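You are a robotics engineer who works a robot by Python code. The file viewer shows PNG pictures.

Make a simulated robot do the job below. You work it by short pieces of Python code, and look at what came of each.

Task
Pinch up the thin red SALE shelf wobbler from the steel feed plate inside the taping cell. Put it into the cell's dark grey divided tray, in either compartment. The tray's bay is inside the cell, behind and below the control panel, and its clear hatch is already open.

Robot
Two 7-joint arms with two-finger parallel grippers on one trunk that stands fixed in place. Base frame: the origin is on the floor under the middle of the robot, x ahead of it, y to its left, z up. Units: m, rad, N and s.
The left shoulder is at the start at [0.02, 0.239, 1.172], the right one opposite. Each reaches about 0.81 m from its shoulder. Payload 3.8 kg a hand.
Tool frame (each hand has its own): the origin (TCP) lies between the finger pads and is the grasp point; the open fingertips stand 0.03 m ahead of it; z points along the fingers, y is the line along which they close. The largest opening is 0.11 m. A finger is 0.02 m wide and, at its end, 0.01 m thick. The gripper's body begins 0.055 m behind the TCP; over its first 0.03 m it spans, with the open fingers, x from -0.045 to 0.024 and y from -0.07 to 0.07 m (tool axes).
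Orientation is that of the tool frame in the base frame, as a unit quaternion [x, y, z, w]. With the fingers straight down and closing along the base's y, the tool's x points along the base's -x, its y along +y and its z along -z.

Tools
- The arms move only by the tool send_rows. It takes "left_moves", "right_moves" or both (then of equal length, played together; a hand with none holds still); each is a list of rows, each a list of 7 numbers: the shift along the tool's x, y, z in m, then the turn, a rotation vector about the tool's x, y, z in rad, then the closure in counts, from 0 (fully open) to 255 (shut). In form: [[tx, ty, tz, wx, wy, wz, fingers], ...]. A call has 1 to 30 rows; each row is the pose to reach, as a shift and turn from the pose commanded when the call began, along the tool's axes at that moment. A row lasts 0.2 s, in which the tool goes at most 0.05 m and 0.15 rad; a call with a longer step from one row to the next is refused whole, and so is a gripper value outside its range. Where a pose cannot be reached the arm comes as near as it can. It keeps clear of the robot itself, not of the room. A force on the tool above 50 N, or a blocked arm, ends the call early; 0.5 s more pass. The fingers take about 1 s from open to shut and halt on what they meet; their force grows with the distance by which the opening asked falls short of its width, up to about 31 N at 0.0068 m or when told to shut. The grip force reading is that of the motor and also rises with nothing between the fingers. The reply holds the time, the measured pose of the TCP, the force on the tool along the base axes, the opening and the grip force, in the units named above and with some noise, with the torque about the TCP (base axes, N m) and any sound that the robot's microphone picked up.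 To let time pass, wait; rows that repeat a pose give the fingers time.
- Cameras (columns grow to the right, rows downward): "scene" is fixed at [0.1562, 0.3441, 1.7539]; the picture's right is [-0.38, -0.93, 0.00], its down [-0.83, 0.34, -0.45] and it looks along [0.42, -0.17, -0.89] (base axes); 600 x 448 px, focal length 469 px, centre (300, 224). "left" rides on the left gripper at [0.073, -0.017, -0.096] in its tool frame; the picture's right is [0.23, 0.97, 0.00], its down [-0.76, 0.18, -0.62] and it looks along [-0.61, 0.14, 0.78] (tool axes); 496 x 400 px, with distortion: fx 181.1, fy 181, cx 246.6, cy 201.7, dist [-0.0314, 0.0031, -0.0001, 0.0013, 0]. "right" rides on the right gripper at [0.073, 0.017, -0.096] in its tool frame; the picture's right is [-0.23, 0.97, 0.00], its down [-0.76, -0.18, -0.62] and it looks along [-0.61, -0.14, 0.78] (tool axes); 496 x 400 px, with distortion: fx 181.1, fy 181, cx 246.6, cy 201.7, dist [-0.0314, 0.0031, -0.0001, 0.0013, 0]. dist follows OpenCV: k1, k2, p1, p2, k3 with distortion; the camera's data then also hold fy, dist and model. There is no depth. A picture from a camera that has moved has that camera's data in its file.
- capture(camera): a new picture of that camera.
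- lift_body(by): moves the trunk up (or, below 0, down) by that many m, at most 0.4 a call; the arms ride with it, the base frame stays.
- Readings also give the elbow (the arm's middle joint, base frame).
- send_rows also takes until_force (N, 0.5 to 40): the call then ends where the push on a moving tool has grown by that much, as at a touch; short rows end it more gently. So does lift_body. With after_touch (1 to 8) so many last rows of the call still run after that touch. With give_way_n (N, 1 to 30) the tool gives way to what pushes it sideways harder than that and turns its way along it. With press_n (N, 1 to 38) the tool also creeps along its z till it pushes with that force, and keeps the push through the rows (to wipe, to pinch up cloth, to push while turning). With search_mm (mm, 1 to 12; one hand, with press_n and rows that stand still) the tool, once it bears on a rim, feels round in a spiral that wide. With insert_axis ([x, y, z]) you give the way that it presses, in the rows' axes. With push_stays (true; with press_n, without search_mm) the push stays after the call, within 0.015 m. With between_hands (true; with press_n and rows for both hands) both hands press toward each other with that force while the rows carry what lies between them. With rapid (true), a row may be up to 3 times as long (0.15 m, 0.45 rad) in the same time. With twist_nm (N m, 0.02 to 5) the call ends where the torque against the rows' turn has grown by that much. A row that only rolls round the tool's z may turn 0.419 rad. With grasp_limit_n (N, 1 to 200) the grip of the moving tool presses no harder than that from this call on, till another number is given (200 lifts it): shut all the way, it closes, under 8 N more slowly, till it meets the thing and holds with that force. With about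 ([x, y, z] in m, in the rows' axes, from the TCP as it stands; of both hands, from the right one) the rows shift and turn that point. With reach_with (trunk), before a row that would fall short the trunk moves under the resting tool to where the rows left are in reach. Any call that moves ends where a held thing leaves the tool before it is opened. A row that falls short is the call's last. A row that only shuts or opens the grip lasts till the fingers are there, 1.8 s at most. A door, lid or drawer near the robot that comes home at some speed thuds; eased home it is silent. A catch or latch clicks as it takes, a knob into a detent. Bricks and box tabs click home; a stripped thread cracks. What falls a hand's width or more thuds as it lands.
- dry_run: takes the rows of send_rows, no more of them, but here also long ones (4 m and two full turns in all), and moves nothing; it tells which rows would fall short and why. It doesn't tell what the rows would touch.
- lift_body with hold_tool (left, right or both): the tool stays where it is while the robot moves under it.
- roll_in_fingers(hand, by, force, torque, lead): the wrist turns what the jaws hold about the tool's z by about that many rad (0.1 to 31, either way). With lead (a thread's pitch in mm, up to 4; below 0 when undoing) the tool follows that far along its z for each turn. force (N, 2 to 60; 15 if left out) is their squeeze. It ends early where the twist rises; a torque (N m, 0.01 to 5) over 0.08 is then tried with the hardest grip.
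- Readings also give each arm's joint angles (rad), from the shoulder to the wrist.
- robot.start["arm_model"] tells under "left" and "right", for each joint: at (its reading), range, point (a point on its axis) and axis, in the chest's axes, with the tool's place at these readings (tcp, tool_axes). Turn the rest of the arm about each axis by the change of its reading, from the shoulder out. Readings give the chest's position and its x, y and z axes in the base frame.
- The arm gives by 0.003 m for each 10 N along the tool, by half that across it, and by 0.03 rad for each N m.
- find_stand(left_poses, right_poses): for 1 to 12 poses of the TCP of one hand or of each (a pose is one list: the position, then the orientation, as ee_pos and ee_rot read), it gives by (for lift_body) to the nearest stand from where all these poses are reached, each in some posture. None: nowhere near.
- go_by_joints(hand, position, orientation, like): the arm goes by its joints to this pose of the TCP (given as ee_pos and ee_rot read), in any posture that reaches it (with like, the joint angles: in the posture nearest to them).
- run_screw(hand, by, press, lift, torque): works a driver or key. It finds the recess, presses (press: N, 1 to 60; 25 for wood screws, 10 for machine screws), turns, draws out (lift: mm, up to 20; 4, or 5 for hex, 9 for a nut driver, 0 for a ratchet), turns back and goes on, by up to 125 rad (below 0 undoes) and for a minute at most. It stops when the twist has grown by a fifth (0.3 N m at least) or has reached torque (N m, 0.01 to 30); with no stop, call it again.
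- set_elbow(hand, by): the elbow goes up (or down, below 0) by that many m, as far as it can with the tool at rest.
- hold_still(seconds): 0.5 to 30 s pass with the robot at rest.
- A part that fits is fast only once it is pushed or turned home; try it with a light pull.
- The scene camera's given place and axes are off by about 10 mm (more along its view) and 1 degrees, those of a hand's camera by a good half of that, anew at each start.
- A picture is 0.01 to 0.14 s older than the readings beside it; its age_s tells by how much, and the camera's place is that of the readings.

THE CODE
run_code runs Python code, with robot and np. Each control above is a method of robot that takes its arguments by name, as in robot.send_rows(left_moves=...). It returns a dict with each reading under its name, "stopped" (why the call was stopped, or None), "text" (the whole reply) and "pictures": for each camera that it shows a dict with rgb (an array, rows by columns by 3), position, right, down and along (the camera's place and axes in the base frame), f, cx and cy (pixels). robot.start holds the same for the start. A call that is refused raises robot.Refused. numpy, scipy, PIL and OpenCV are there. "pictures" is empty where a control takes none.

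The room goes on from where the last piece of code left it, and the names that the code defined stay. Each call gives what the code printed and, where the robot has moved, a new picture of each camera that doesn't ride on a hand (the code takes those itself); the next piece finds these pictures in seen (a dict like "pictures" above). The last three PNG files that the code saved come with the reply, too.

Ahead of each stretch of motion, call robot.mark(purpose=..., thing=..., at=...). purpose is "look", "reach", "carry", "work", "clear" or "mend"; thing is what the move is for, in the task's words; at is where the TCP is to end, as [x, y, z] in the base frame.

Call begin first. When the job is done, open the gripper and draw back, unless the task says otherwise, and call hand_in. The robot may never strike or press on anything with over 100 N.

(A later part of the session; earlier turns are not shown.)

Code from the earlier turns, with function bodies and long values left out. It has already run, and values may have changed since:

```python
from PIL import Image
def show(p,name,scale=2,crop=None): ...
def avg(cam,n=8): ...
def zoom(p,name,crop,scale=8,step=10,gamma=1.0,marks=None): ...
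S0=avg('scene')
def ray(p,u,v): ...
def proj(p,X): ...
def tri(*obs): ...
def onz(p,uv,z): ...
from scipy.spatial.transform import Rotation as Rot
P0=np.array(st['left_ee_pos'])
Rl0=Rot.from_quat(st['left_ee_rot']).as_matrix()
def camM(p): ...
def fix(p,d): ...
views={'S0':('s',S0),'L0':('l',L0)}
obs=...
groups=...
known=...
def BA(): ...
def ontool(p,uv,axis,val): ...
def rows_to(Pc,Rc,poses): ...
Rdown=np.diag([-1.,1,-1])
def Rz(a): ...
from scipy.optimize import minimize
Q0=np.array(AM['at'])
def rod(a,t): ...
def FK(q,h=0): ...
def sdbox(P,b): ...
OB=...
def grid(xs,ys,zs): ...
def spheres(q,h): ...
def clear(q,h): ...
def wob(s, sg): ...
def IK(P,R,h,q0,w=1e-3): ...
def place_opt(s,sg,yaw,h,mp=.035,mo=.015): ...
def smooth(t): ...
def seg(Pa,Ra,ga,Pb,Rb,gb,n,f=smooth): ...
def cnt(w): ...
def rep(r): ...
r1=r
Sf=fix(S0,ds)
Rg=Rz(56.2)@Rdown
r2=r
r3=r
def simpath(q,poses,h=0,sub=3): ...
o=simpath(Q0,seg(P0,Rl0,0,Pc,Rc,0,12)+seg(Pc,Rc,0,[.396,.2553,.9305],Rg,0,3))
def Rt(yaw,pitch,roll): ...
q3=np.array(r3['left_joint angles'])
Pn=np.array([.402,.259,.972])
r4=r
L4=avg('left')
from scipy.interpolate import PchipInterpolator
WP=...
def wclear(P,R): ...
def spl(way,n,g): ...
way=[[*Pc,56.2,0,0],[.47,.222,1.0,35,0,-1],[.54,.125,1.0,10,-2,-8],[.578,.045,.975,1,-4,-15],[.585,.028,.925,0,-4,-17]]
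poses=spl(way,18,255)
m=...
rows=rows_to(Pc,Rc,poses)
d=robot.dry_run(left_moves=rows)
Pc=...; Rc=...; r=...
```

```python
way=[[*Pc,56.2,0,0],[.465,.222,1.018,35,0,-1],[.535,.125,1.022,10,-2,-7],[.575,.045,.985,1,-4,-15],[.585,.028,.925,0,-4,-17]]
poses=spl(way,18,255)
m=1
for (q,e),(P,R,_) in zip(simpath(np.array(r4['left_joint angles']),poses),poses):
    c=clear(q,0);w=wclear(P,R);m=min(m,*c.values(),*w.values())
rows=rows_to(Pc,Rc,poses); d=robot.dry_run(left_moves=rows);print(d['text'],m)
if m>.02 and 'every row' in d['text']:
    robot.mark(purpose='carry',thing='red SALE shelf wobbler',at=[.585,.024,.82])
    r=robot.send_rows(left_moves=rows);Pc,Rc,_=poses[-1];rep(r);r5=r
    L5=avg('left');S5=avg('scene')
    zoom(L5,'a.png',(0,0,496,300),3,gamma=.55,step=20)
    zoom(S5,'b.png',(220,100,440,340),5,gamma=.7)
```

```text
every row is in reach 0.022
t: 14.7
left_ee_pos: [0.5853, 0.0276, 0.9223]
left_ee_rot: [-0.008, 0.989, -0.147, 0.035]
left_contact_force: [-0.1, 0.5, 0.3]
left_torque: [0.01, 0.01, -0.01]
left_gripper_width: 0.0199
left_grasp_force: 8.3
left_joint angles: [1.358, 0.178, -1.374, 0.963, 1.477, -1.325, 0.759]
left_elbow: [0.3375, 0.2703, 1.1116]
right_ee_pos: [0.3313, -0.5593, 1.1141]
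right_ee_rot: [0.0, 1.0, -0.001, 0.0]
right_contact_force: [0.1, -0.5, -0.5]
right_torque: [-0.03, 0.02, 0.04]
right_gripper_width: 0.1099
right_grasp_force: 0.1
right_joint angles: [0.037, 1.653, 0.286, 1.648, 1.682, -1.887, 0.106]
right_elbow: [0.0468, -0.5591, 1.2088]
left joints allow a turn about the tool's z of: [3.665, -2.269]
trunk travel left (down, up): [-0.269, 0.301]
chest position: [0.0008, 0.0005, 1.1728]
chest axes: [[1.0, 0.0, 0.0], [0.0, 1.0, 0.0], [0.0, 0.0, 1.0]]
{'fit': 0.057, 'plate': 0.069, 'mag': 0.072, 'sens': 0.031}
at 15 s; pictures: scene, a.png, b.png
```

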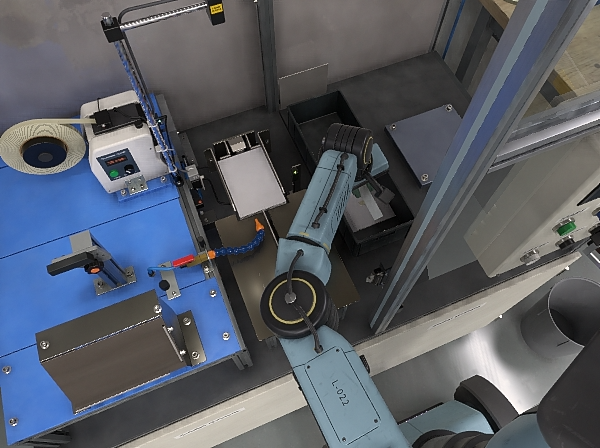

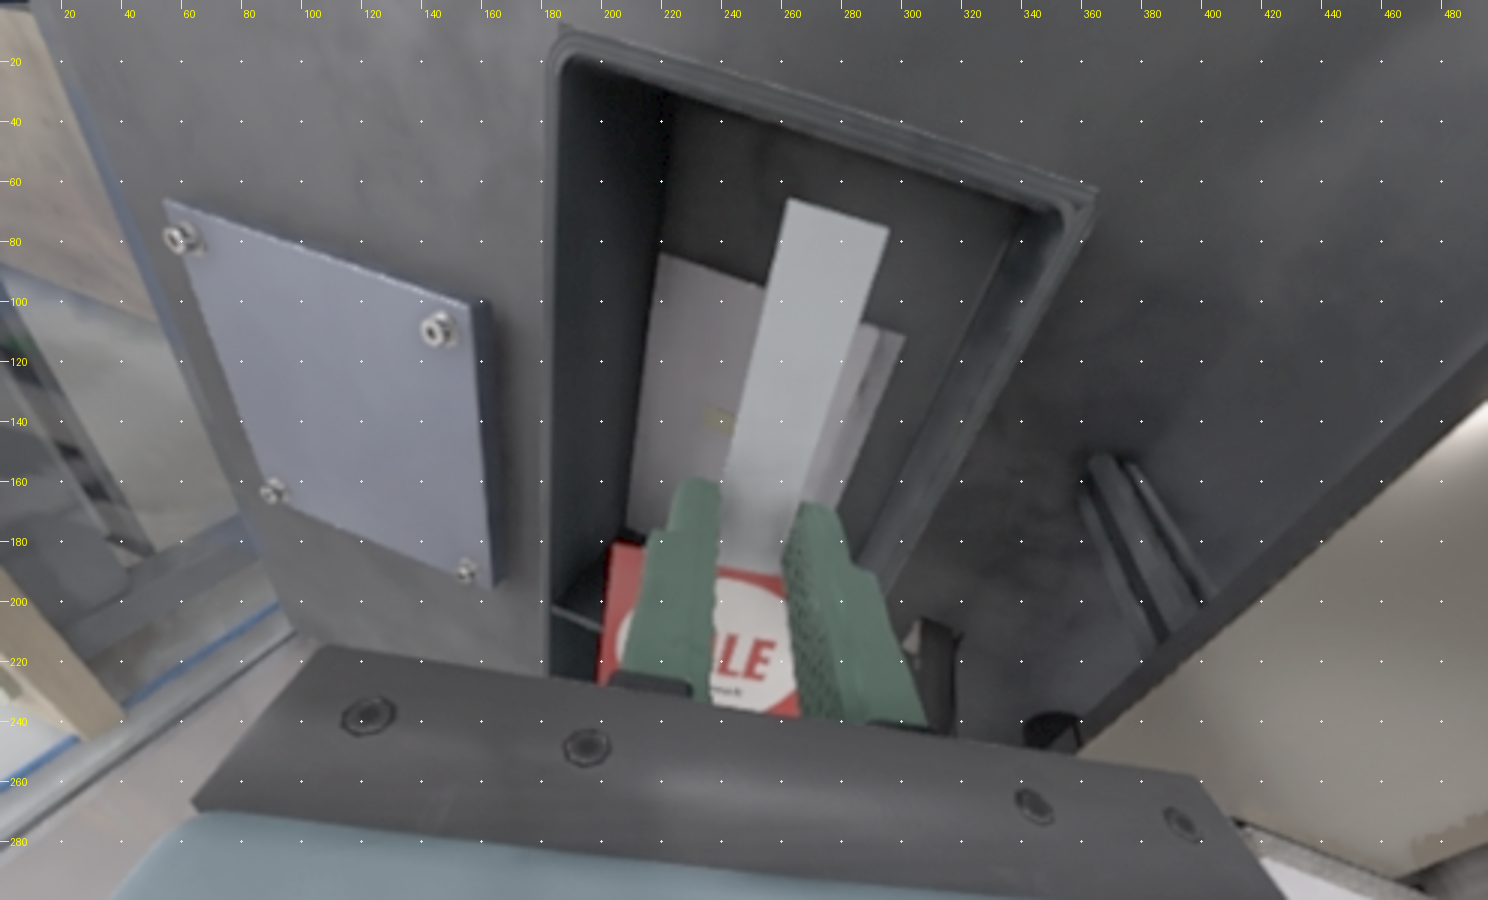

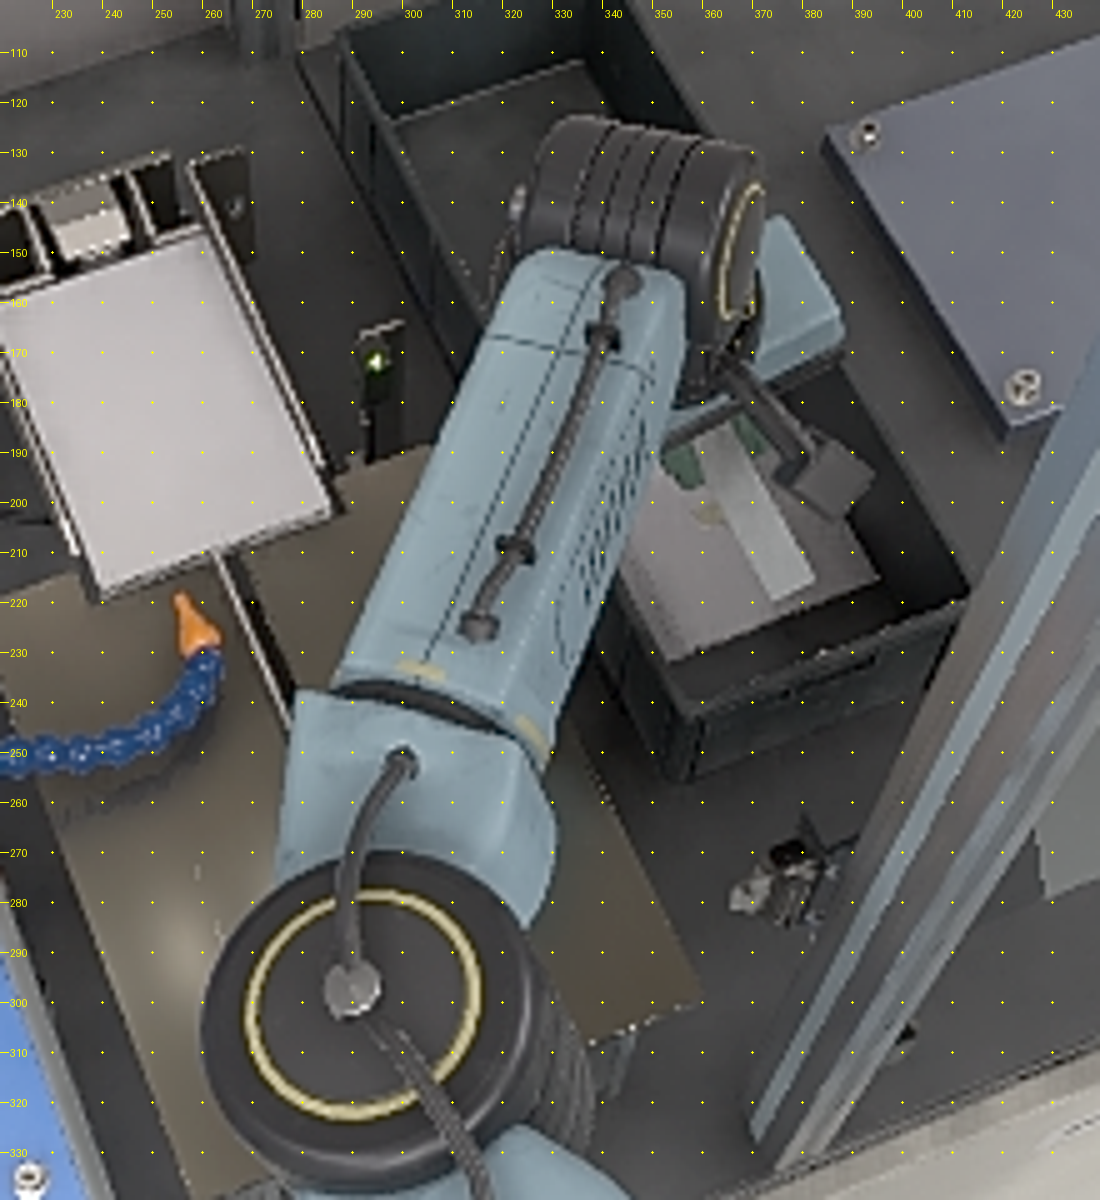

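```python
views['L5']=('l',L5)
obs['b1']['L5']=(144.7,109.3);obs['b2']['L5']=(154.3,190);obs['papNR']['L5']=(219.3,83.5);obs['tDR']['L5']=(182.3,201.7);obs['tNR']['L5']=(184,13);obs['tNL']['L5']=(359.5,67.5)
obs['b3']={'S0':(448.3,107),'L5':(89.7,163)}; groups[3]=['b1','b2','b3']
P5=np.array(r5['left_ee_pos']);R5=Rot.from_quat(r5['left_ee_rot']).as_matrix()
known+=[('S0',P5+R5@[.069,-.01,.03],(382.7,215.5)),('S0',P5+R5@[.069,.01,.03],(373.3,220.2))]
ds,dl,X=BA();Sf=fix(S0,ds);L5f=fix(L5,dl)
zt=X['tNR'][2];zpp=X['papNR'][2]
for n,uv,z in [('rim L inner',(325,123),zt),('rim L outer',(333,125),zt),('rim N inner',(270,43),zt),('rim R inner',(185,100),zt),('papNL',(292,108),zpp),('papNL2',(301,111),zpp),('floorNL',(340,68),zpp-.003),('floorNR',(223,30),zpp-.003)]: print(n,onz(L5f,uv,z))
print('plate edge',onz(L5f,(420,196),.9),onz(L5f,(430,197),.9))
zoom(L5,'a.png',(170,0,380,240),5,gamma=.5)
```

```text
cost 22.274652882749173 ds [-0.0033 -0.0056  0.0063 -0.0003  0.0079  0.0083] dl [-0.0039  0.0017  0.     -0.0008  0.0063  0.0053]
A [0.4725 0.3072 0.9007] [0.001  0.0009 0.0016]
B [0.4335 0.2488 0.9007] [0.0009 0.0009 0.0016]
C [0.3754 0.2874 0.9001] [0.0009 0.0008 0.0015]
D [0.4134 0.347  0.9012] [0.0008 0.001  0.0014]
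pNL [0.3731 0.3343 0.9006] [0.0009 0.001  0.0016]
slotR [0.4164 0.2264 0.9002] [0.001  0.0007 0.0015]
pFR [0.6339 0.1297 0.9008] [0.0015 0.0014 0.0016]
tNR [ 0.5034 -0.0751  0.8401] [0.0006 0.0015 0.0024]
tNL [0.5034 0.0671 0.839 ] [0.0007 0.0007 0.0021]
tDR [ 0.7119 -0.0753  0.8398] [0.002  0.0016 0.0022]
tDL [0.7115 0.0621 0.8395] [0.002  0.0018 0.0024]
papNR [ 0.5574 -0.0689  0.7669] [0.0012 0.0019 0.0037]
papFR [ 0.7043 -0.0706  0.7669] [0.0025 0.0026 0.0038]
b1 [ 0.624  -0.1857  0.7698] [0.0017 0.0028 0.0034]
b2 [ 0.7923 -0.1881  0.7696] [0.0031 0.0029 0.0034]
bb1 [0.4014 0.3863 0.911 ] [0.001  0.0011 0.0041]
bb2 [0.4862 0.3829 0.9111] [0.0016 0.0012 0.0043]
bl1 [0.3684 0.3704 0.9084] [0.001  0.001  0.0037]
bl2 [0.5167 0.3695 0.9084] [0.0019 0.0012 0.0039]
br1 [0.3741 0.4312 0.9137] [0.001  0.0013 0.0034]
br2 [0.4705 0.4303 0.9138] [0.0014 0.0014 0.0036]
noz [0.6031 0.2547 0.9113] [0.0017 0.0008 0.0019]
sbF [0.4127 0.2633 0.9009] [0.0008 0.0007 0.0014]
sbN [0.3956 0.2744 0.9006] [0.0007 0.0008 0.0014]
seF [0.3657 0.1928 0.903 ] [0.0007 0.0006 0.0038]
seN [0.3488 0.2042 0.9003] [0.0008 0.0006 0.003 ]
mNR [0.6186 0.1829 0.9078] [0.0025 0.0008 0.0023]
mFL [0.7651 0.2832 0.911 ] [0.0031 0.0012 0.0021]
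rod [0.6159 0.2351 0.9115] [0.0023 0.0008 0.0021]
pFL [0.6339 0.3344 0.9006] [0.0018 0.0013 0.0016]
b3 [ 0.7916 -0.356   0.7697] [0.0034 0.0042 0.0034]
rim L inner [0.5459 0.0627 0.8401]
rim L outer [0.5453 0.0697 0.8401]
rim N inner [ 0.5059 -0.0019  0.8401]
rim R inner [ 0.5674 -0.0727  0.8401]
papNL [0.5578 0.0294 0.7669]
papNL2 [0.5577 0.0411 0.7669]
floorNL [0.5069 0.0622 0.7639]
floorNR [ 0.5059 -0.0734  0.7639]
plate edge [0.5539 0.1283 0.9   ] [0.5522 0.1334 0.9   ]
at 15 s; pictures: a.png
```

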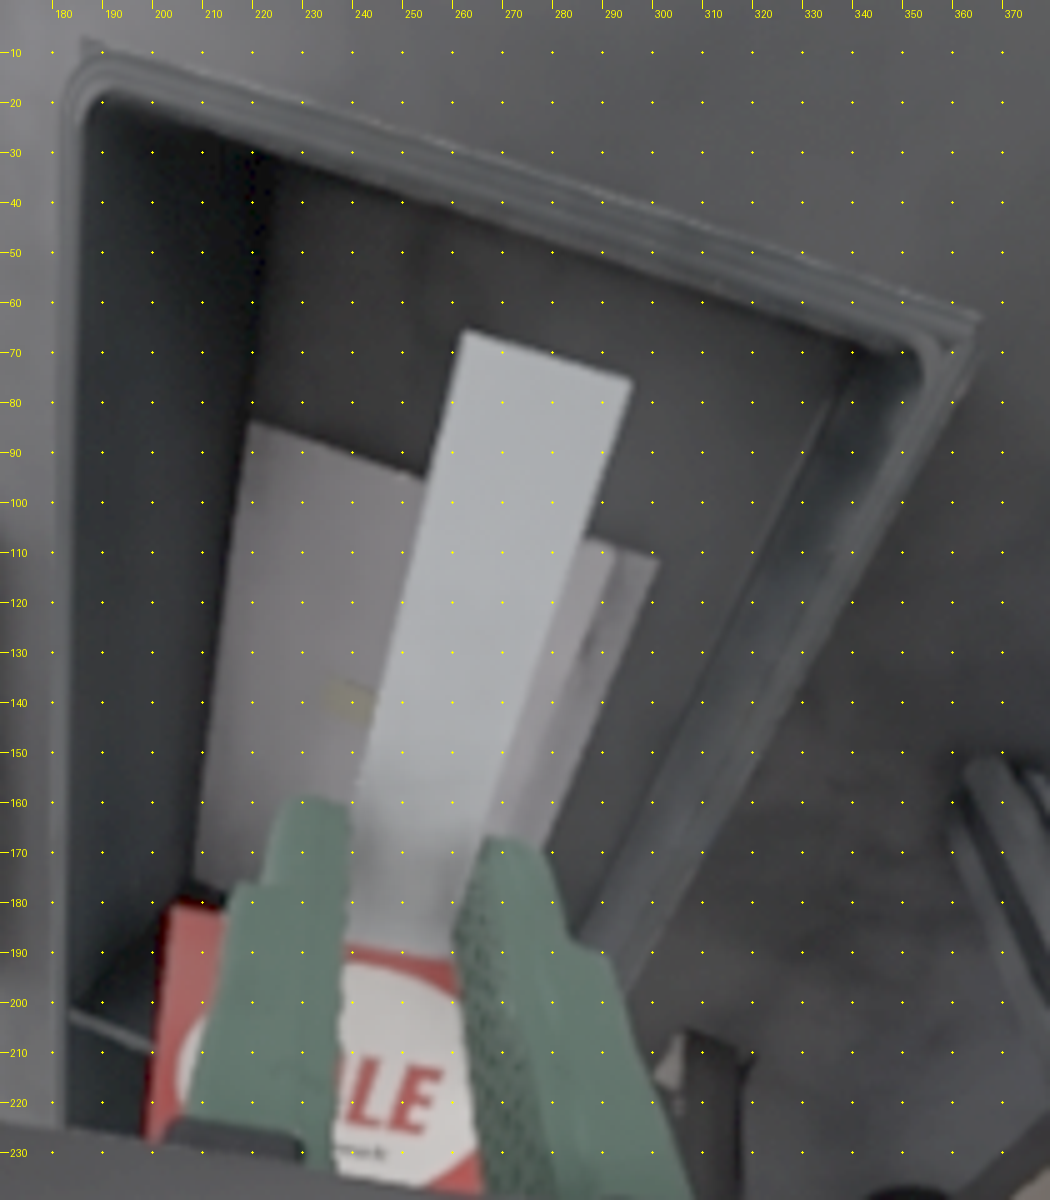

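```python
q5=np.array(r5['left_joint angles']);Pf,Rf,pt,ax=FK(q5);print(Pf,P5,pt[3],r5['left_elbow'],pt[5])
for uv in [(357,165),(345,205),(329,252),(331,265),(325,283),(317,167),(289,230),(278,240),(274,275)]:
    o,d=ray(Sf,*uv);n=np.cross(d,ax[4]);n/=np.linalg.norm(n)
    t=np.linalg.lstsq(np.c_[d,-ax[4]],pt[5]-o,rcond=None)[0]; print(uv,round((o-pt[5])@n,4),round(t[1],3))
def onx(p,uv,x):
    o,d=ray(p,*uv); return o+d*(x-o[0])/d[0]
print('paper near edge',onx(Sf,(353.5,232),.5575),onx(Sf,(395.5,215.5),.5575))
FITP=np.array([onx(Sf,uv,x) for uv in [(365,278),(366,282),(371,273),(373.5,270),(378,268),(376,285)] for x in (.36,.37,.38,.39,.40)]+[onx(Sf,(380,262),x) for x in(.375,.39,.41)])
print(FITP[:20])
OB.pop('fit');OB.update({'wL':[(.502,.9),(.0625,.070),(.7,.841)],'wR':[(.502,.9),(-.079,-.072),(.7,.841)],'wN':[(.5,.507),(-.079,.07),(.7,.841)],'wD':[(.709,.714),(-.079,.07),(.7,.841)],'plate':[(.372,.634),(.128,.335),(.893,.901)]})
def clear(q,h):
    C,r,P,R=spheres(q,h); c={k:float((sdbox(C,b)-r).min()) for k,b in OB.items()}
    c['fit']=float((np.linalg.norm(C[:32,None]-FITP[None],axis=2)-r[:32,None]).min()); return c
print(clear(q5,0),clear(q5,-.107))
def sw(q,h):
    _,_,pt,_=FK(q,h);a=pt[5]-pt[1];a/=np.linalg.norm(a);e=pt[3]-pt[1];e-=a*(e@a);l=np.cross([0,0,1],a);l/=np.linalg.norm(l);return np.arctan2(e@np.cross(a,l),e@l)
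print('swivel',sw(q5,0),sw(q3,0),sw(Q0,0))
def popt(h,mp,fixsw=True,mo=.012):
    def wp(q):
        P,R,_,_=FK(q,h); return P+WP@R.T
    q0,_=IK(np.array([.585,.03,.87]),Rt(0,-4,-20),h,q5)
    def con(q):
        c=clear(q,h);w=wp(q)
        return np.r_[[v-(mp if k in('post','fit') else mo) for k,v in c.items()],w[:,0].min()-.515,.053-w[:,1].max(),w[:,1].min()+.063,w[:,2].min()-.772]*10
    cs=[{'type':'ineq','fun':con}]+([{'type':'eq','fun':lambda q:sw(q,h)-sw(q5,0)}] if fixsw else [])
    o=minimize(lambda q:10*wp(q)[:,2].mean()+3*wp(q)[:,2].max(),q0,constraints=cs,bounds=[(a-.7,a+.7) for a in q0],method='SLSQP',options={'maxiter':100})
    P,R,pt,_=FK(o.x,h);w=wp(o.x)[:,2]-.767
    print(h,mp,fixsw,o.success,'P',P,'eul',Rot.from_matrix(R@Rdown).as_euler('zyx',degrees=True).round(0),'wz',w.min().round(3),w.mean().round(3),w.max().round(3),'elb',pt[3].round(3),{k:round(v,3) for k,v in clear(o.x,h).items() if v<.05})
for h in(0,-.05,-.1):
    for mp in(.005,.015,.025): popt(h,mp)
```

```text
[0.5849 0.0272 0.923 ] [0.5853 0.0276 0.9223] [0.3369 0.2676 1.1095] [0.3375, 0.2703, 1.1116] [0.5717 0.0824 1.1044]
(357, 165) -0.0257 0.031
(345, 205) -0.0311 0.109
(329, 252) -0.0342 0.195
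(331, 265) -0.0439 0.213
(325, 283) -0.045 0.243
(317, 167) 0.0339 0.064
(289, 230) 0.0346 0.186
(278, 240) 0.0437 0.209
(274, 275) 0.0284 0.261
paper near edge [0.5575 0.0398 0.7629] [ 0.5575 -0.0708  0.7649]
[[0.36   0.1499 1.0618]
 [0.37   0.14   1.0265]
 [0.38   0.1301 0.9912]
 [0.39   0.1201 0.9559]
 [0.4    0.1102 0.9206]
 [0.36   0.1448 1.0381]
 [0.37   0.1346 1.0016]
 [0.38   0.1244 0.9651]
 [0.39   0.1142 0.9286]
 [0.4    0.104  0.8921]
 [0.36   0.1416 1.075 ]
 [0.37   0.1312 1.0403]
 [0.38   0.1208 1.0057]
 [0.39   0.1104 0.9711]
 [0.4    0.1001 0.9365]
 [0.36   0.1389 1.0849]
 [0.37   0.1283 1.0508]
 [0.38   0.1178 1.0167]
 [0.39   0.1073 0.9826]
 [0.4    0.0968 0.9485]]
{'post': 0.08286070162321128, 'plate': 0.06641448438974097, 'wL': 0.11969227238234845, 'wR': 0.16151041109827266, 'wN': 0.12967042491270722, 'wD': 0.14972096519731382, 'mag': 0.07174047575437735, 'sens': 0.03053940791823742, 'hous': 0.1262767343358911, 'blue': 0.15770891326740358, 'hose': 0.1323139953563719, 'fit': 0.06309986295219756} {'post': 0.08286070162321128, 'plate': 0.017592382135851552, 'wL': 0.01690061088141632, 'wR': 0.07554014710887362, 'wN': 0.052782250140736356, 'wD': 0.08593446843183374, 'mag': 0.049430803701594195, 'sens': 0.01925537964831889, 'hous': 0.11914641846265668, 'blue': 0.07382176413607416, 'hose': 0.05396915065255689, 'fit': 0.05536462263509423}
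swivel -0.23510666163555347 -0.046147545408787585 -0.3236828285698937
0 0.005 True True P [0.5834 0.0241 0.8063] eul [-4. -2. -9.] wz 0.005 0.011 0.019 elb [0.324 0.195 1.067] {'post': 0.035, 'plate': 0.033, 'wL': 0.014, 'wN': 0.046, 'sens': 0.035, 'fit': 0.005}
0 0.015 True True P [0.5824 0.0241 0.807 ] eul [ -1.  -3. -11.] wz 0.005 0.012 0.022 elb [0.324 0.21  1.064] {'post': 0.044, 'plate': 0.032, 'wL': 0.013, 'wN': 0.046, 'sens': 0.031, 'fit': 0.015}
0 0.025 True True P [0.5825 0.0263 0.8087] eul [ -1.  -3. -14.] wz 0.005 0.014 0.025 elb [0.325 0.223 1.062] {'plate': 0.024, 'wL': 0.012, 'wN': 0.048, 'sens': 0.024, 'fit': 0.025}
-0.05 0.005 True True P [0.5833 0.0207 0.8045] eul [-0. -1. -5.] wz 0.005 0.008 0.013 elb [0.331 0.198 1.039] {'post': 0.036, 'plate': 0.045, 'wL': 0.014, 'wR': 0.049, 'wN': 0.046, 'sens': 0.043, 'fit': 0.005}
-0.05 0.015 True True P [0.583  0.0217 0.8053] eul [-0. -2. -7.] wz 0.005 0.01 0.015 elb [0.332 0.21  1.038] {'post': 0.044, 'plate': 0.041, 'wL': 0.013, 'wN': 0.046, 'sens': 0.039, 'fit': 0.015}
-0.05 0.025 True True P [0.5826 0.0232 0.8064] eul [-0. -3. -9.] wz 0.005 0.011 0.019 elb [0.332 0.224 1.035] {'plate': 0.035, 'wL': 0.013, 'wN': 0.046, 'sens': 0.034, 'fit': 0.025}
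-0.1 0.005 True True P [0.584  0.0246 0.8026] eul [-16.   0.  -1.] wz 0.005 0.006 0.007 elb [0.336 0.194 1.014] {'post': 0.034, 'plate': 0.043, 'wL': 0.016, 'wR': 0.038, 'wN': 0.043, 'fit': 0.005}
-0.1 0.015 True True P [0.584  0.0259 0.8038] eul [-16.  -0.  -4.] wz 0.005 0.007 0.01 elb [0.337 0.205 1.013] {'post': 0.044, 'plate': 0.037, 'wL': 0.015, 'wR': 0.043, 'wN': 0.044, 'sens': 0.05, 'fit': 0.015}
-0.1 0.025 True True P [0.5839 0.0221 0.8062] eul [-0. -0. -7.] wz 0.005 0.01 0.014 elb [0.338 0.216 1.012] {'plate': 0.039, 'wL': 0.014, 'wN': 0.049, 'sens': 0.037, 'fit': 0.025}
at 15 s; pictures: none, as the robot has not moved
```

```python
Pm=np.array([.5845,.026,.845]);Pe=np.array([.584,.0245,.812])
for (q,e),P in zip(simpath(q5,[(Pm,Rc,0),(Pe-[0,0,.002],Rc,0)],sub=8),(Pm,Pe)): print(e,{k:round(v,3) for k,v in clear(q,0).items() if v<.05},wclear(P,Rc))
d=robot.dry_run(left_moves=rows_to(Pc,Rc,seg(Pc,Rc,255,Pe,Rc,255,8)));print(d['text'])
if 'every row' in d['text']:
    robot.mark(purpose='carry',thing='red SALE shelf wobbler',at=[.584,.0245,.81])
    r=robot.send_rows(left_moves=rows_to(Pc,Rc,seg(Pc,Rc,255,Pm,Rc,255,7)));Pc=Pm
    c=clear(np.array(r['left_joint angles']),r['chest position'][2]-1.172);print(r['left_ee_pos'],r['left_elbow'],r['left_contact_force'],c['fit'])
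    if not r['stopped'] and np.linalg.norm(r['left_contact_force'])<3 and c['fit']>.03:
        r=robot.send_rows(left_moves=rows_to(Pc,Rc,seg(Pc,Rc,255,Pe,Rc,255,8,f=lambda t:t*(1.5-.5*t))),until_force=3);Pc=Pe
    rep(r);r6=r
    L6=avg('left');S6=avg('scene')
    zoom(L6,'a.png',(0,0,496,300),3,gamma=.55,step=20)
    zoom(S6,'b.png',(220,100,440,340),5,gamma=.7)
```

```text
1.629899392515796e-06 {'plate': 0.027, 'wL': 0.044, 'sens': 0.02, 'fit': 0.042} {'wL': 0.01, 'wN': 0.011, 'wD': 0.036}
1.329391268823097e-06 {'plate': 0.02, 'wL': 0.01, 'wN': 0.047, 'sens': 0.022, 'fit': 0.032} {'wL': 0.012, 'wN': 0.01, 'wD': 0.036}
every row is in reach
[0.5845, 0.0258, 0.8443] [0.329, 0.2516, 1.0704] [-0.4, -0.6, 0.0] 0.04096551710683216
t: 18.4
left_ee_pos: [0.5825, 0.0242, 0.8106]
left_ee_rot: [-0.008, 0.989, -0.147, 0.034]
left_contact_force: [0.5, 0.1, 0.3]
left_torque: [0.01, 0.04, -0.03]
left_gripper_width: 0.0199
left_grasp_force: 8.0
left_joint angles: [1.201, 0.075, -1.421, 0.728, 1.442, -1.143, 0.611]
left_elbow: [0.3245, 0.2319, 1.0621]
right_ee_pos: [0.3313, -0.5593, 1.1141]
right_ee_rot: [0.0, 1.0, -0.001, 0.0]
right_contact_force: [-0.9, -0.3, 0.6]
right_torque: [0.0, 0.02, -0.05]
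right_gripper_width: 0.1099
right_grasp_force: 0.0
right_joint angles: [0.037, 1.655, 0.288, 1.648, 1.682, -1.887, 0.106]
right_elbow: [0.0468, -0.5591, 1.2088]
left joints allow a turn about the tool's z of: [3.491, -2.443]
trunk travel left (down, up): [-0.269, 0.301]
chest position: [0.0008, 0.0005, 1.1725]
chest axes: [[1.0, 0.0, 0.0], [0.0, 1.0, 0.0], [0.0, 0.0, 1.0]]
{'post': 0.061, 'plate': 0.021, 'wL': 0.011, 'wR': 0.07, 'wN': 0.048, 'mag': 0.053, 'sens': 0.023, 'hose': 0.08, 'fit': 0.032}
at 18 s; pictures: scene, a.png, b.png
```

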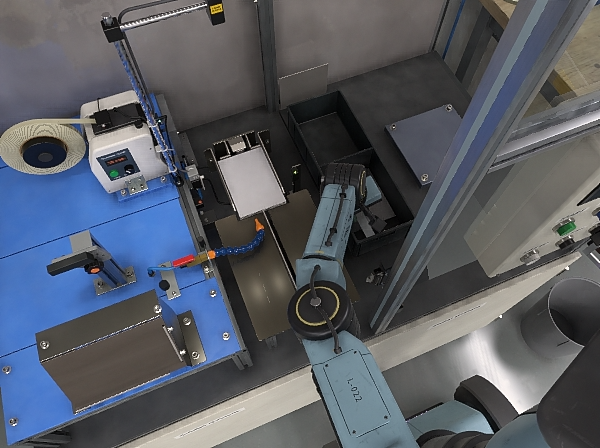

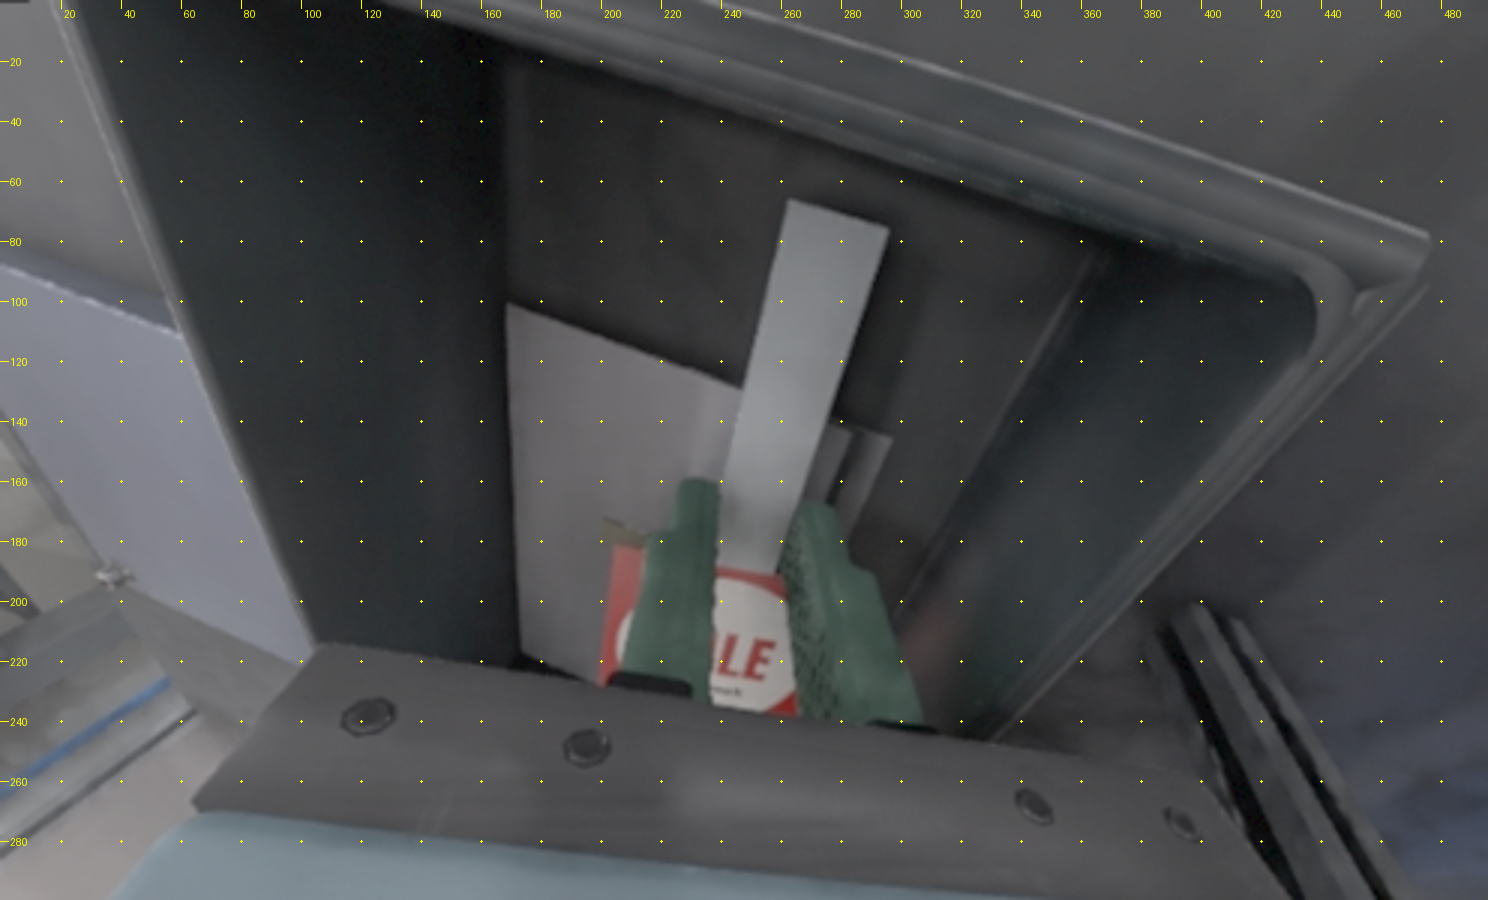

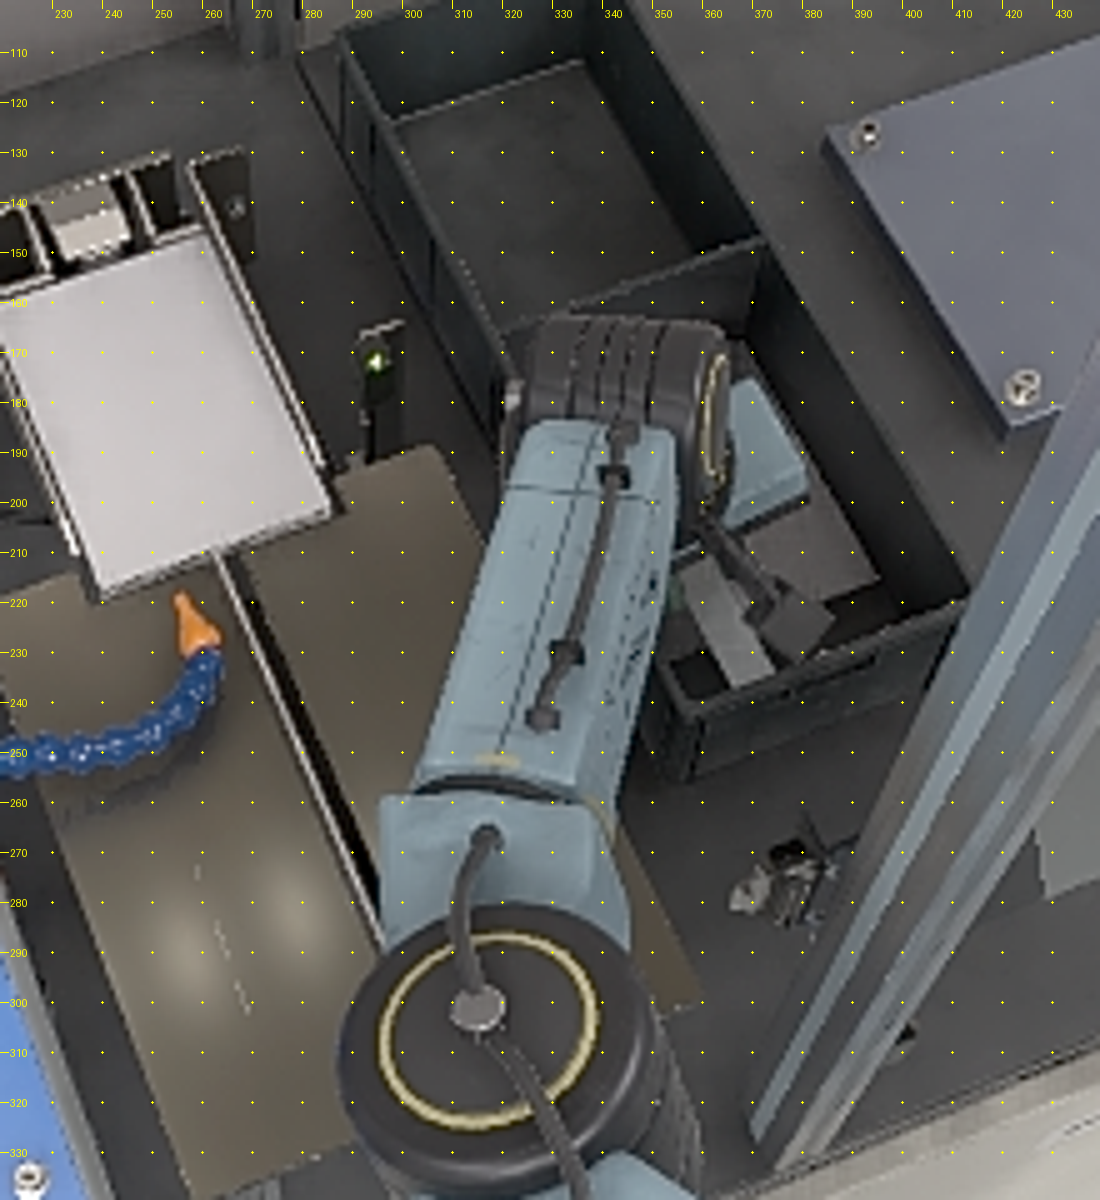

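```python
robot.mark(purpose='clear',thing='red SALE shelf wobbler',at=[.584,.0245,.81])
go=cnt(.032)
r=robot.send_rows(left_moves=[[0,0,0,0,0,0,go]]);rep(r);r7=r
L7=avg('left')
zoom(L7,'a.png',(0,0,496,300),3,gamma=.55,step=20)
```

```text
t: 19.0
left_ee_pos: [0.5825, 0.024, 0.8106]
left_ee_rot: [-0.008, 0.989, -0.147, 0.035]
left_contact_force: [0.0, -0.9, -0.8]
left_mean force: [0.08, -0.12, 0.1]
left_torque: [0.01, 0.0, -0.03]
left_gripper_width: 0.0318
left_grasp_force: 0.1
left_joint angles: [1.201, 0.075, -1.421, 0.728, 1.442, -1.143, 0.611]
left_elbow: [0.3245, 0.2319, 1.0621]
right_ee_pos: [0.3313, -0.5593, 1.114]
right_ee_rot: [0.0, 1.0, -0.001, 0.0]
right_contact_force: [-0.1, -0.5, 0.0]
right_mean force: [0.05, 0.21, -0.37]
right_torque: [-0.01, -0.01, -0.01]
right_gripper_width: 0.1099
right_grasp_force: 0.0
right_joint angles: [0.037, 1.655, 0.288, 1.648, 1.682, -1.887, 0.106]
right_elbow: [0.0468, -0.5591, 1.2088]
left joints allow a turn about the tool's z of: [3.491, -2.443]
trunk travel left (down, up): [-0.269, 0.301]
chest position: [0.0008, 0.0004, 1.1725]
chest axes: [[1.0, 0.0, 0.0], [0.0, 1.0, 0.0], [0.0, 0.0, 1.0]]
{'post': 0.061, 'plate': 0.021, 'wL': 0.011, 'wR': 0.07, 'wN': 0.048, 'mag': 0.053, 'sens': 0.023, 'hose': 0.08, 'fit': 0.032}
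at 19 s; pictures: scene, a.png
```

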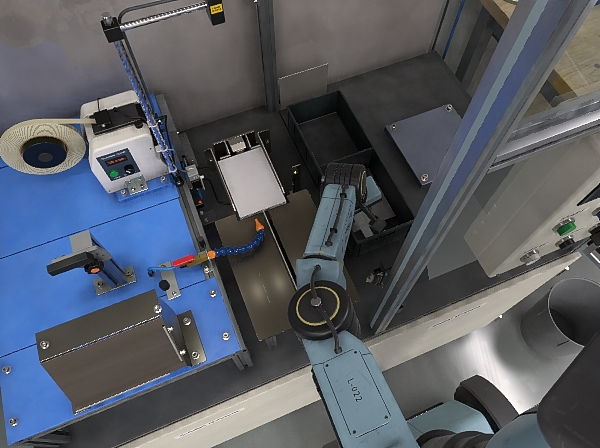

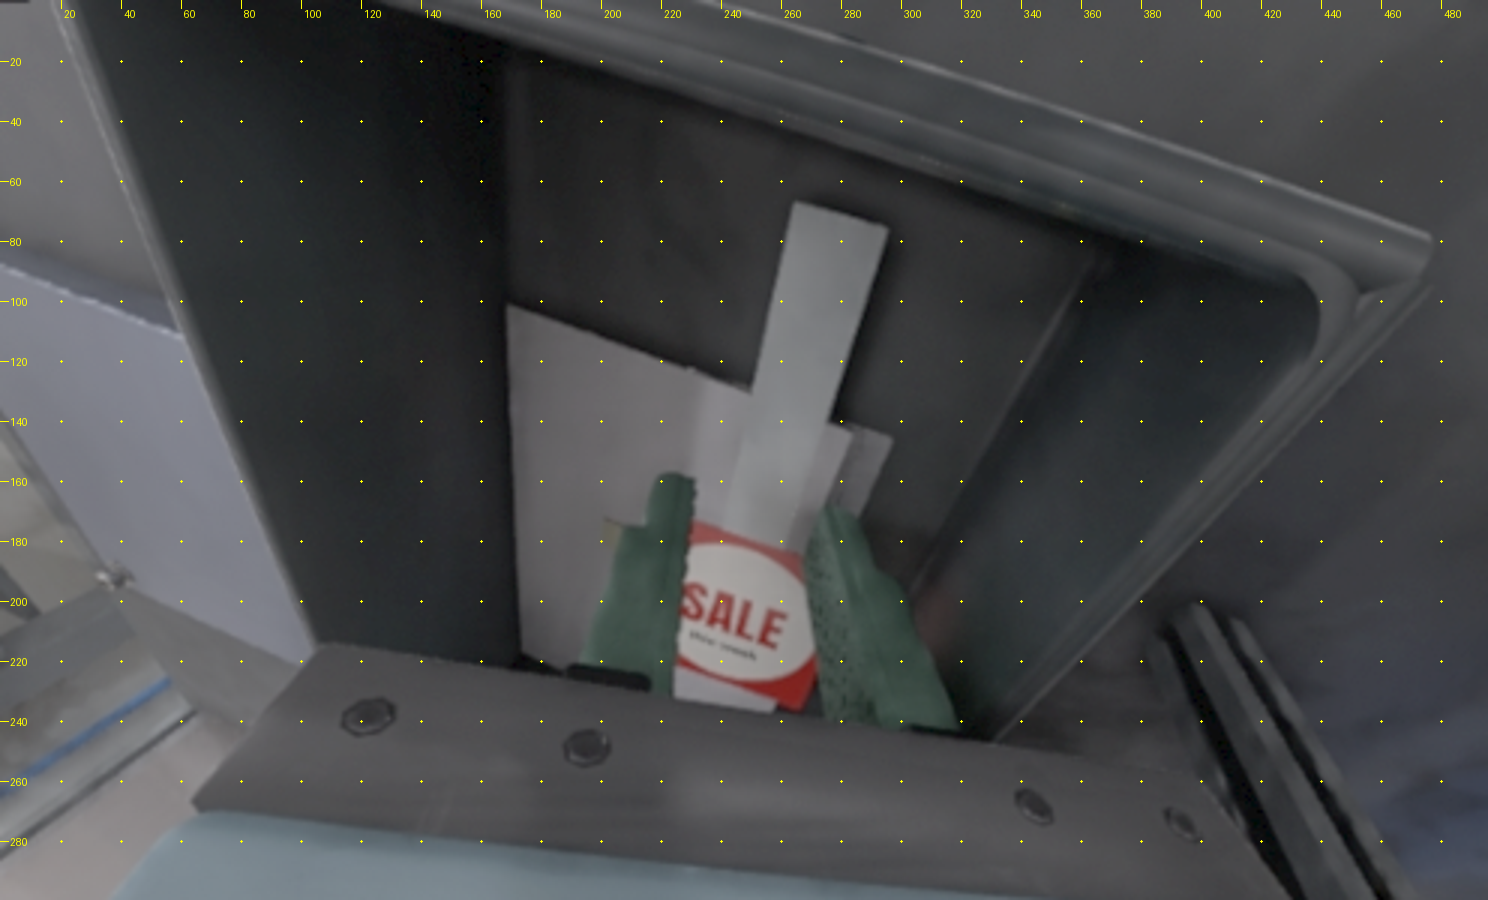

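```python
way=[[*Pc,0,-4,-17],[.584,.026,.88,0,-4,-17],[.578,.04,.96,0,-4,-16],[.55,.12,1.03,0,-2,-9],[.50,.25,1.06,0,0,0]]
poses=spl(way,15,go)
poses=[(P,R,go*float(np.clip((1.03-P[2])/.09,0,1))) for P,R,_ in poses]
for (q,e),(P,R,gg) in zip(simpath(np.array(r7['left_joint angles']),poses),poses): print(P,round(gg),{k:round(v,3) for k,v in clear(q,0).items() if v<.05})
rows=rows_to(Pc,Rc,poses); d=robot.dry_run(left_moves=rows);print(d['text'])
if 'every row' in d['text']:
    robot.mark(purpose='clear',thing='red SALE shelf wobbler',at=[.50,.25,1.06])
    r=robot.send_rows(left_moves=rows);Pc,Rc,_=poses[-1];rep(r)
    S8=avg('scene');L8=avg('left')
    zoom(S8,'a.png',(200,70,440,360),4.5,gamma=.7,step=20)
    zoom(L8,'b.png',(0,0,496,300),2.5,gamma=.7,step=20)
    Image.fromarray(np.clip(np.abs(S8['rgb'].astype(int)-S0['rgb'])*4,0,255).astype(np.uint8)).resize((1200,896)).save('c.png')
```

```text
[0.584  0.0245 0.8172] 181 {'plate': 0.021, 'wL': 0.018, 'sens': 0.022, 'fit': 0.035}
[0.584  0.0246 0.8316] 181 {'plate': 0.025, 'wL': 0.031, 'sens': 0.022, 'fit': 0.039}
[0.584  0.0251 0.8539] 181 {'plate': 0.031, 'sens': 0.021, 'fit': 0.043}
[0.584  0.0261 0.8825] 181 {'plate': 0.038, 'sens': 0.023}
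[0.5825 0.0298 0.9174] 181 {'sens': 0.028}
[0.5789 0.0379 0.9535] 154 {'sens': 0.042}
[0.5725 0.055  0.9843] 92 {}
[0.5617 0.0868 1.0119] 36 {}
[0.5497 0.1208 1.0303] 0 {}
[0.5382 0.152  1.042 ] 0 {}
[0.5267 0.1819 1.0509] 0 {}
[0.5163 0.2088 1.0566] 0 {}
[0.5078 0.2304 1.0592] 0 {}
[0.5021 0.2448 1.0599] 0 {}
[0.5  0.25 1.06] 0 {}
every row is in reach
t: 22.4
left_ee_pos: [0.4993, 0.2502, 1.058]
left_ee_rot: [-0.001, 1.0, -0.003, -0.001]
left_contact_force: [-0.4, -0.7, 0.8]
left_torque: [0.01, 0.0, 0.01]
left_gripper_width: 0.1098
left_grasp_force: 0.0
left_joint angles: [1.611, 0.75, -1.389, 1.539, 1.6, -1.778, 0.794]
left_elbow: [0.2761, 0.4362, 1.1861]
right_ee_pos: [0.3312, -0.5592, 1.1142]
right_ee_rot: [0.0, 1.0, -0.001, 0.0]
right_contact_force: [-0.7, 1.1, -0.8]
right_torque: [0.0, -0.03, 0.02]
right_gripper_width: 0.1099
right_grasp_force: 0.1
right_joint angles: [0.035, 1.662, 0.288, 1.644, 1.689, -1.885, 0.105]
right_elbow: [0.0468, -0.5591, 1.2088]
left joints allow a turn about the tool's z of: [3.665, -2.094]
trunk travel left (down, up): [-0.269, 0.301]
chest position: [0.0005, 0.0005, 1.1687]
chest axes: [[1.0, 0.0, 0.0001], [0.0, 1.0, -0.0001], [-0.0001, 0.0001, 1.0]]
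{}
at 22 s; pictures: scene, a.png, b.png, c.png
```

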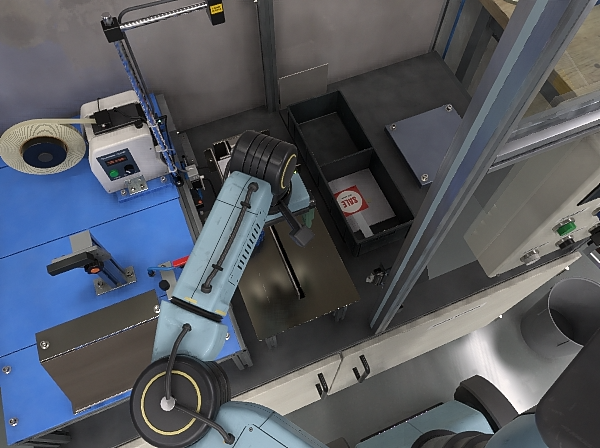

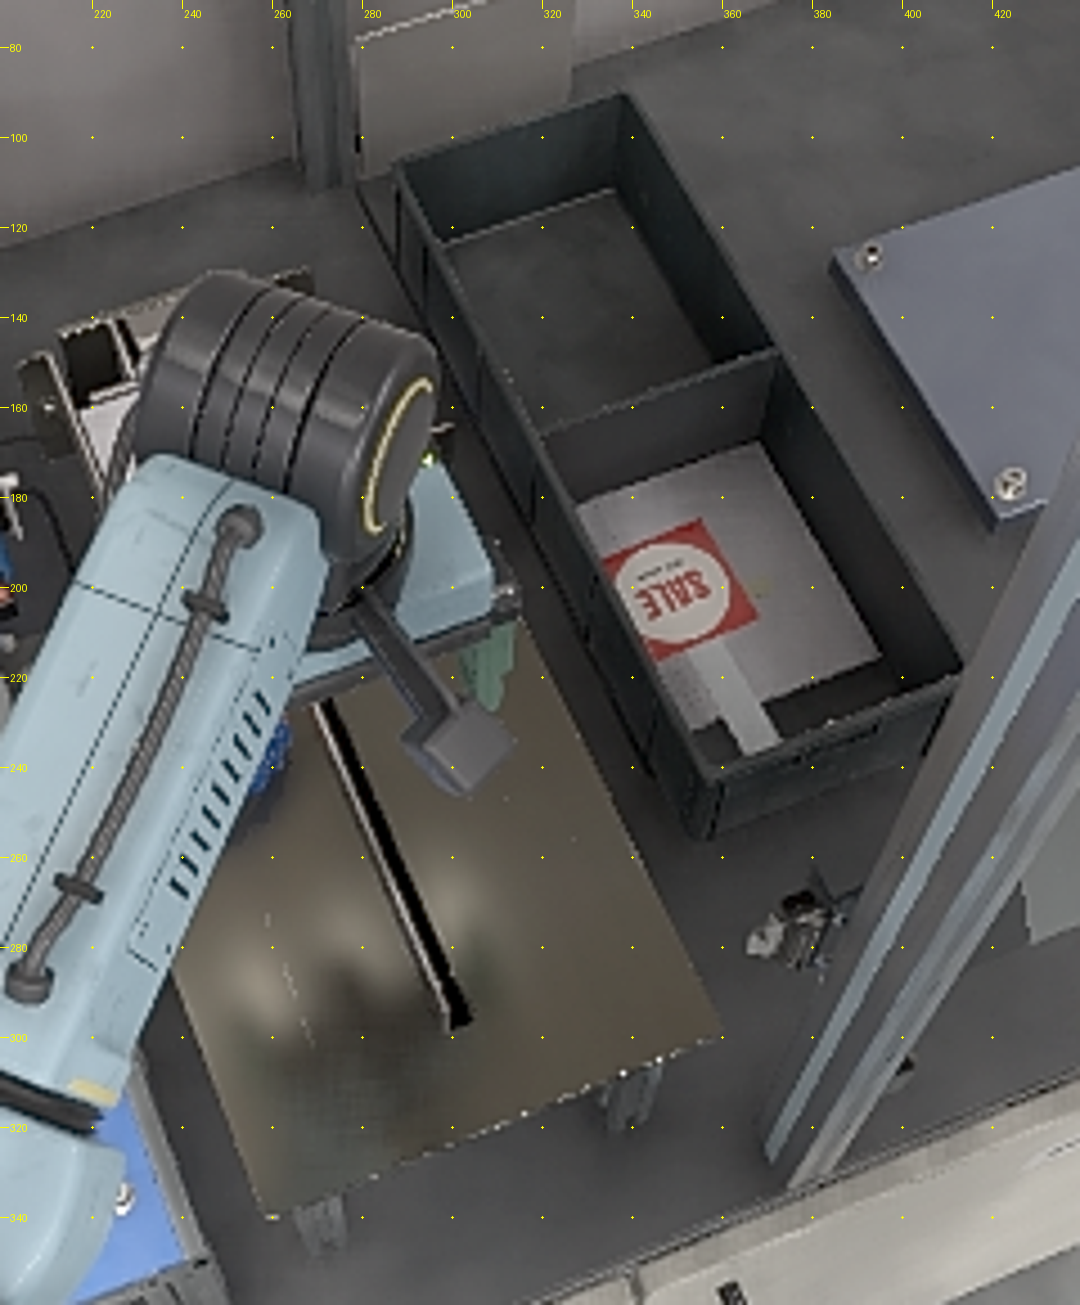

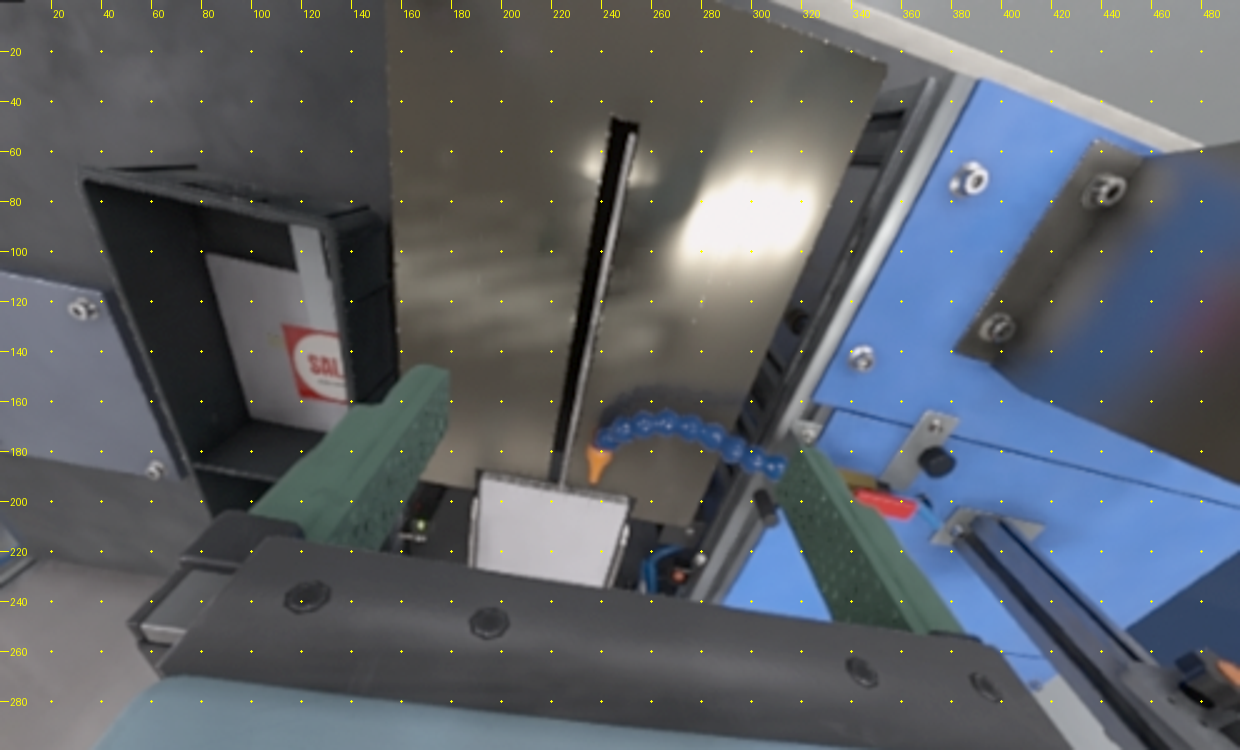

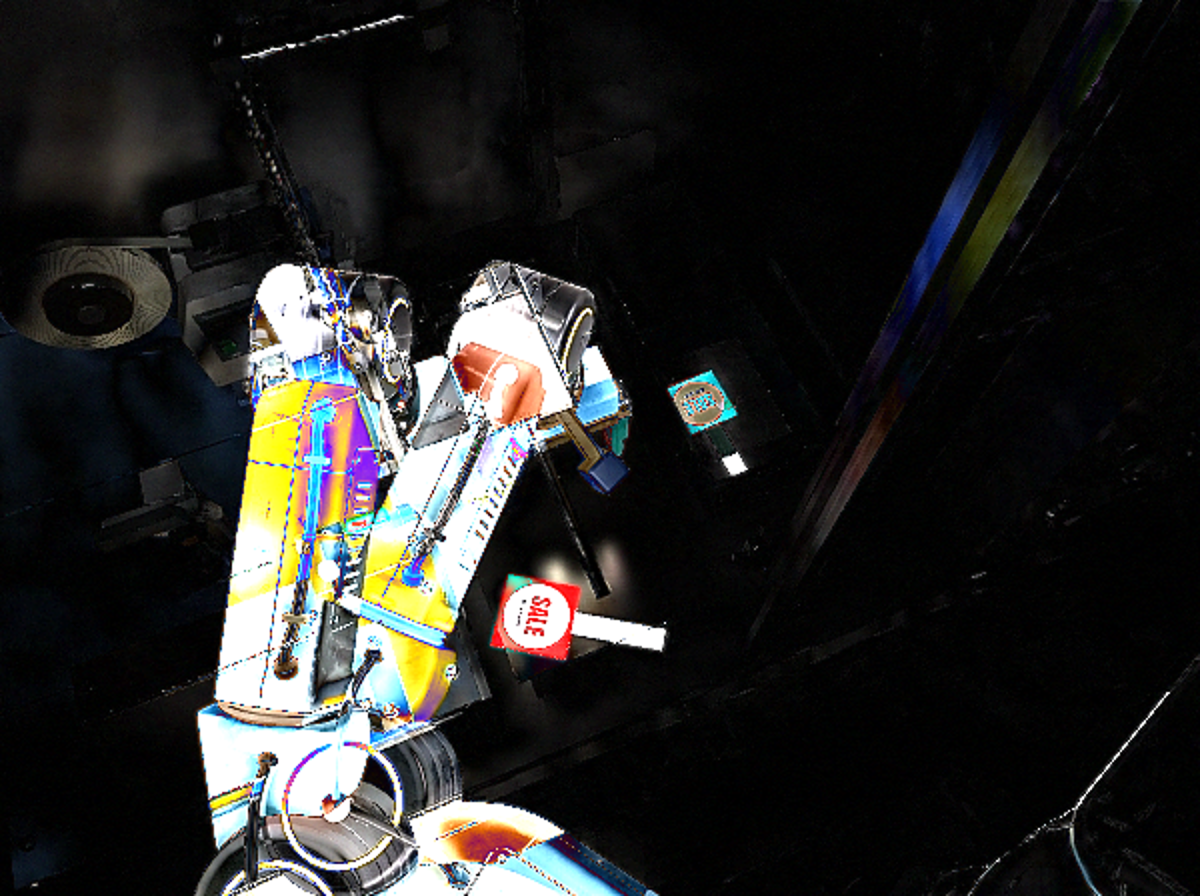

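Request:
hand_in()

```text
Handed in.
```

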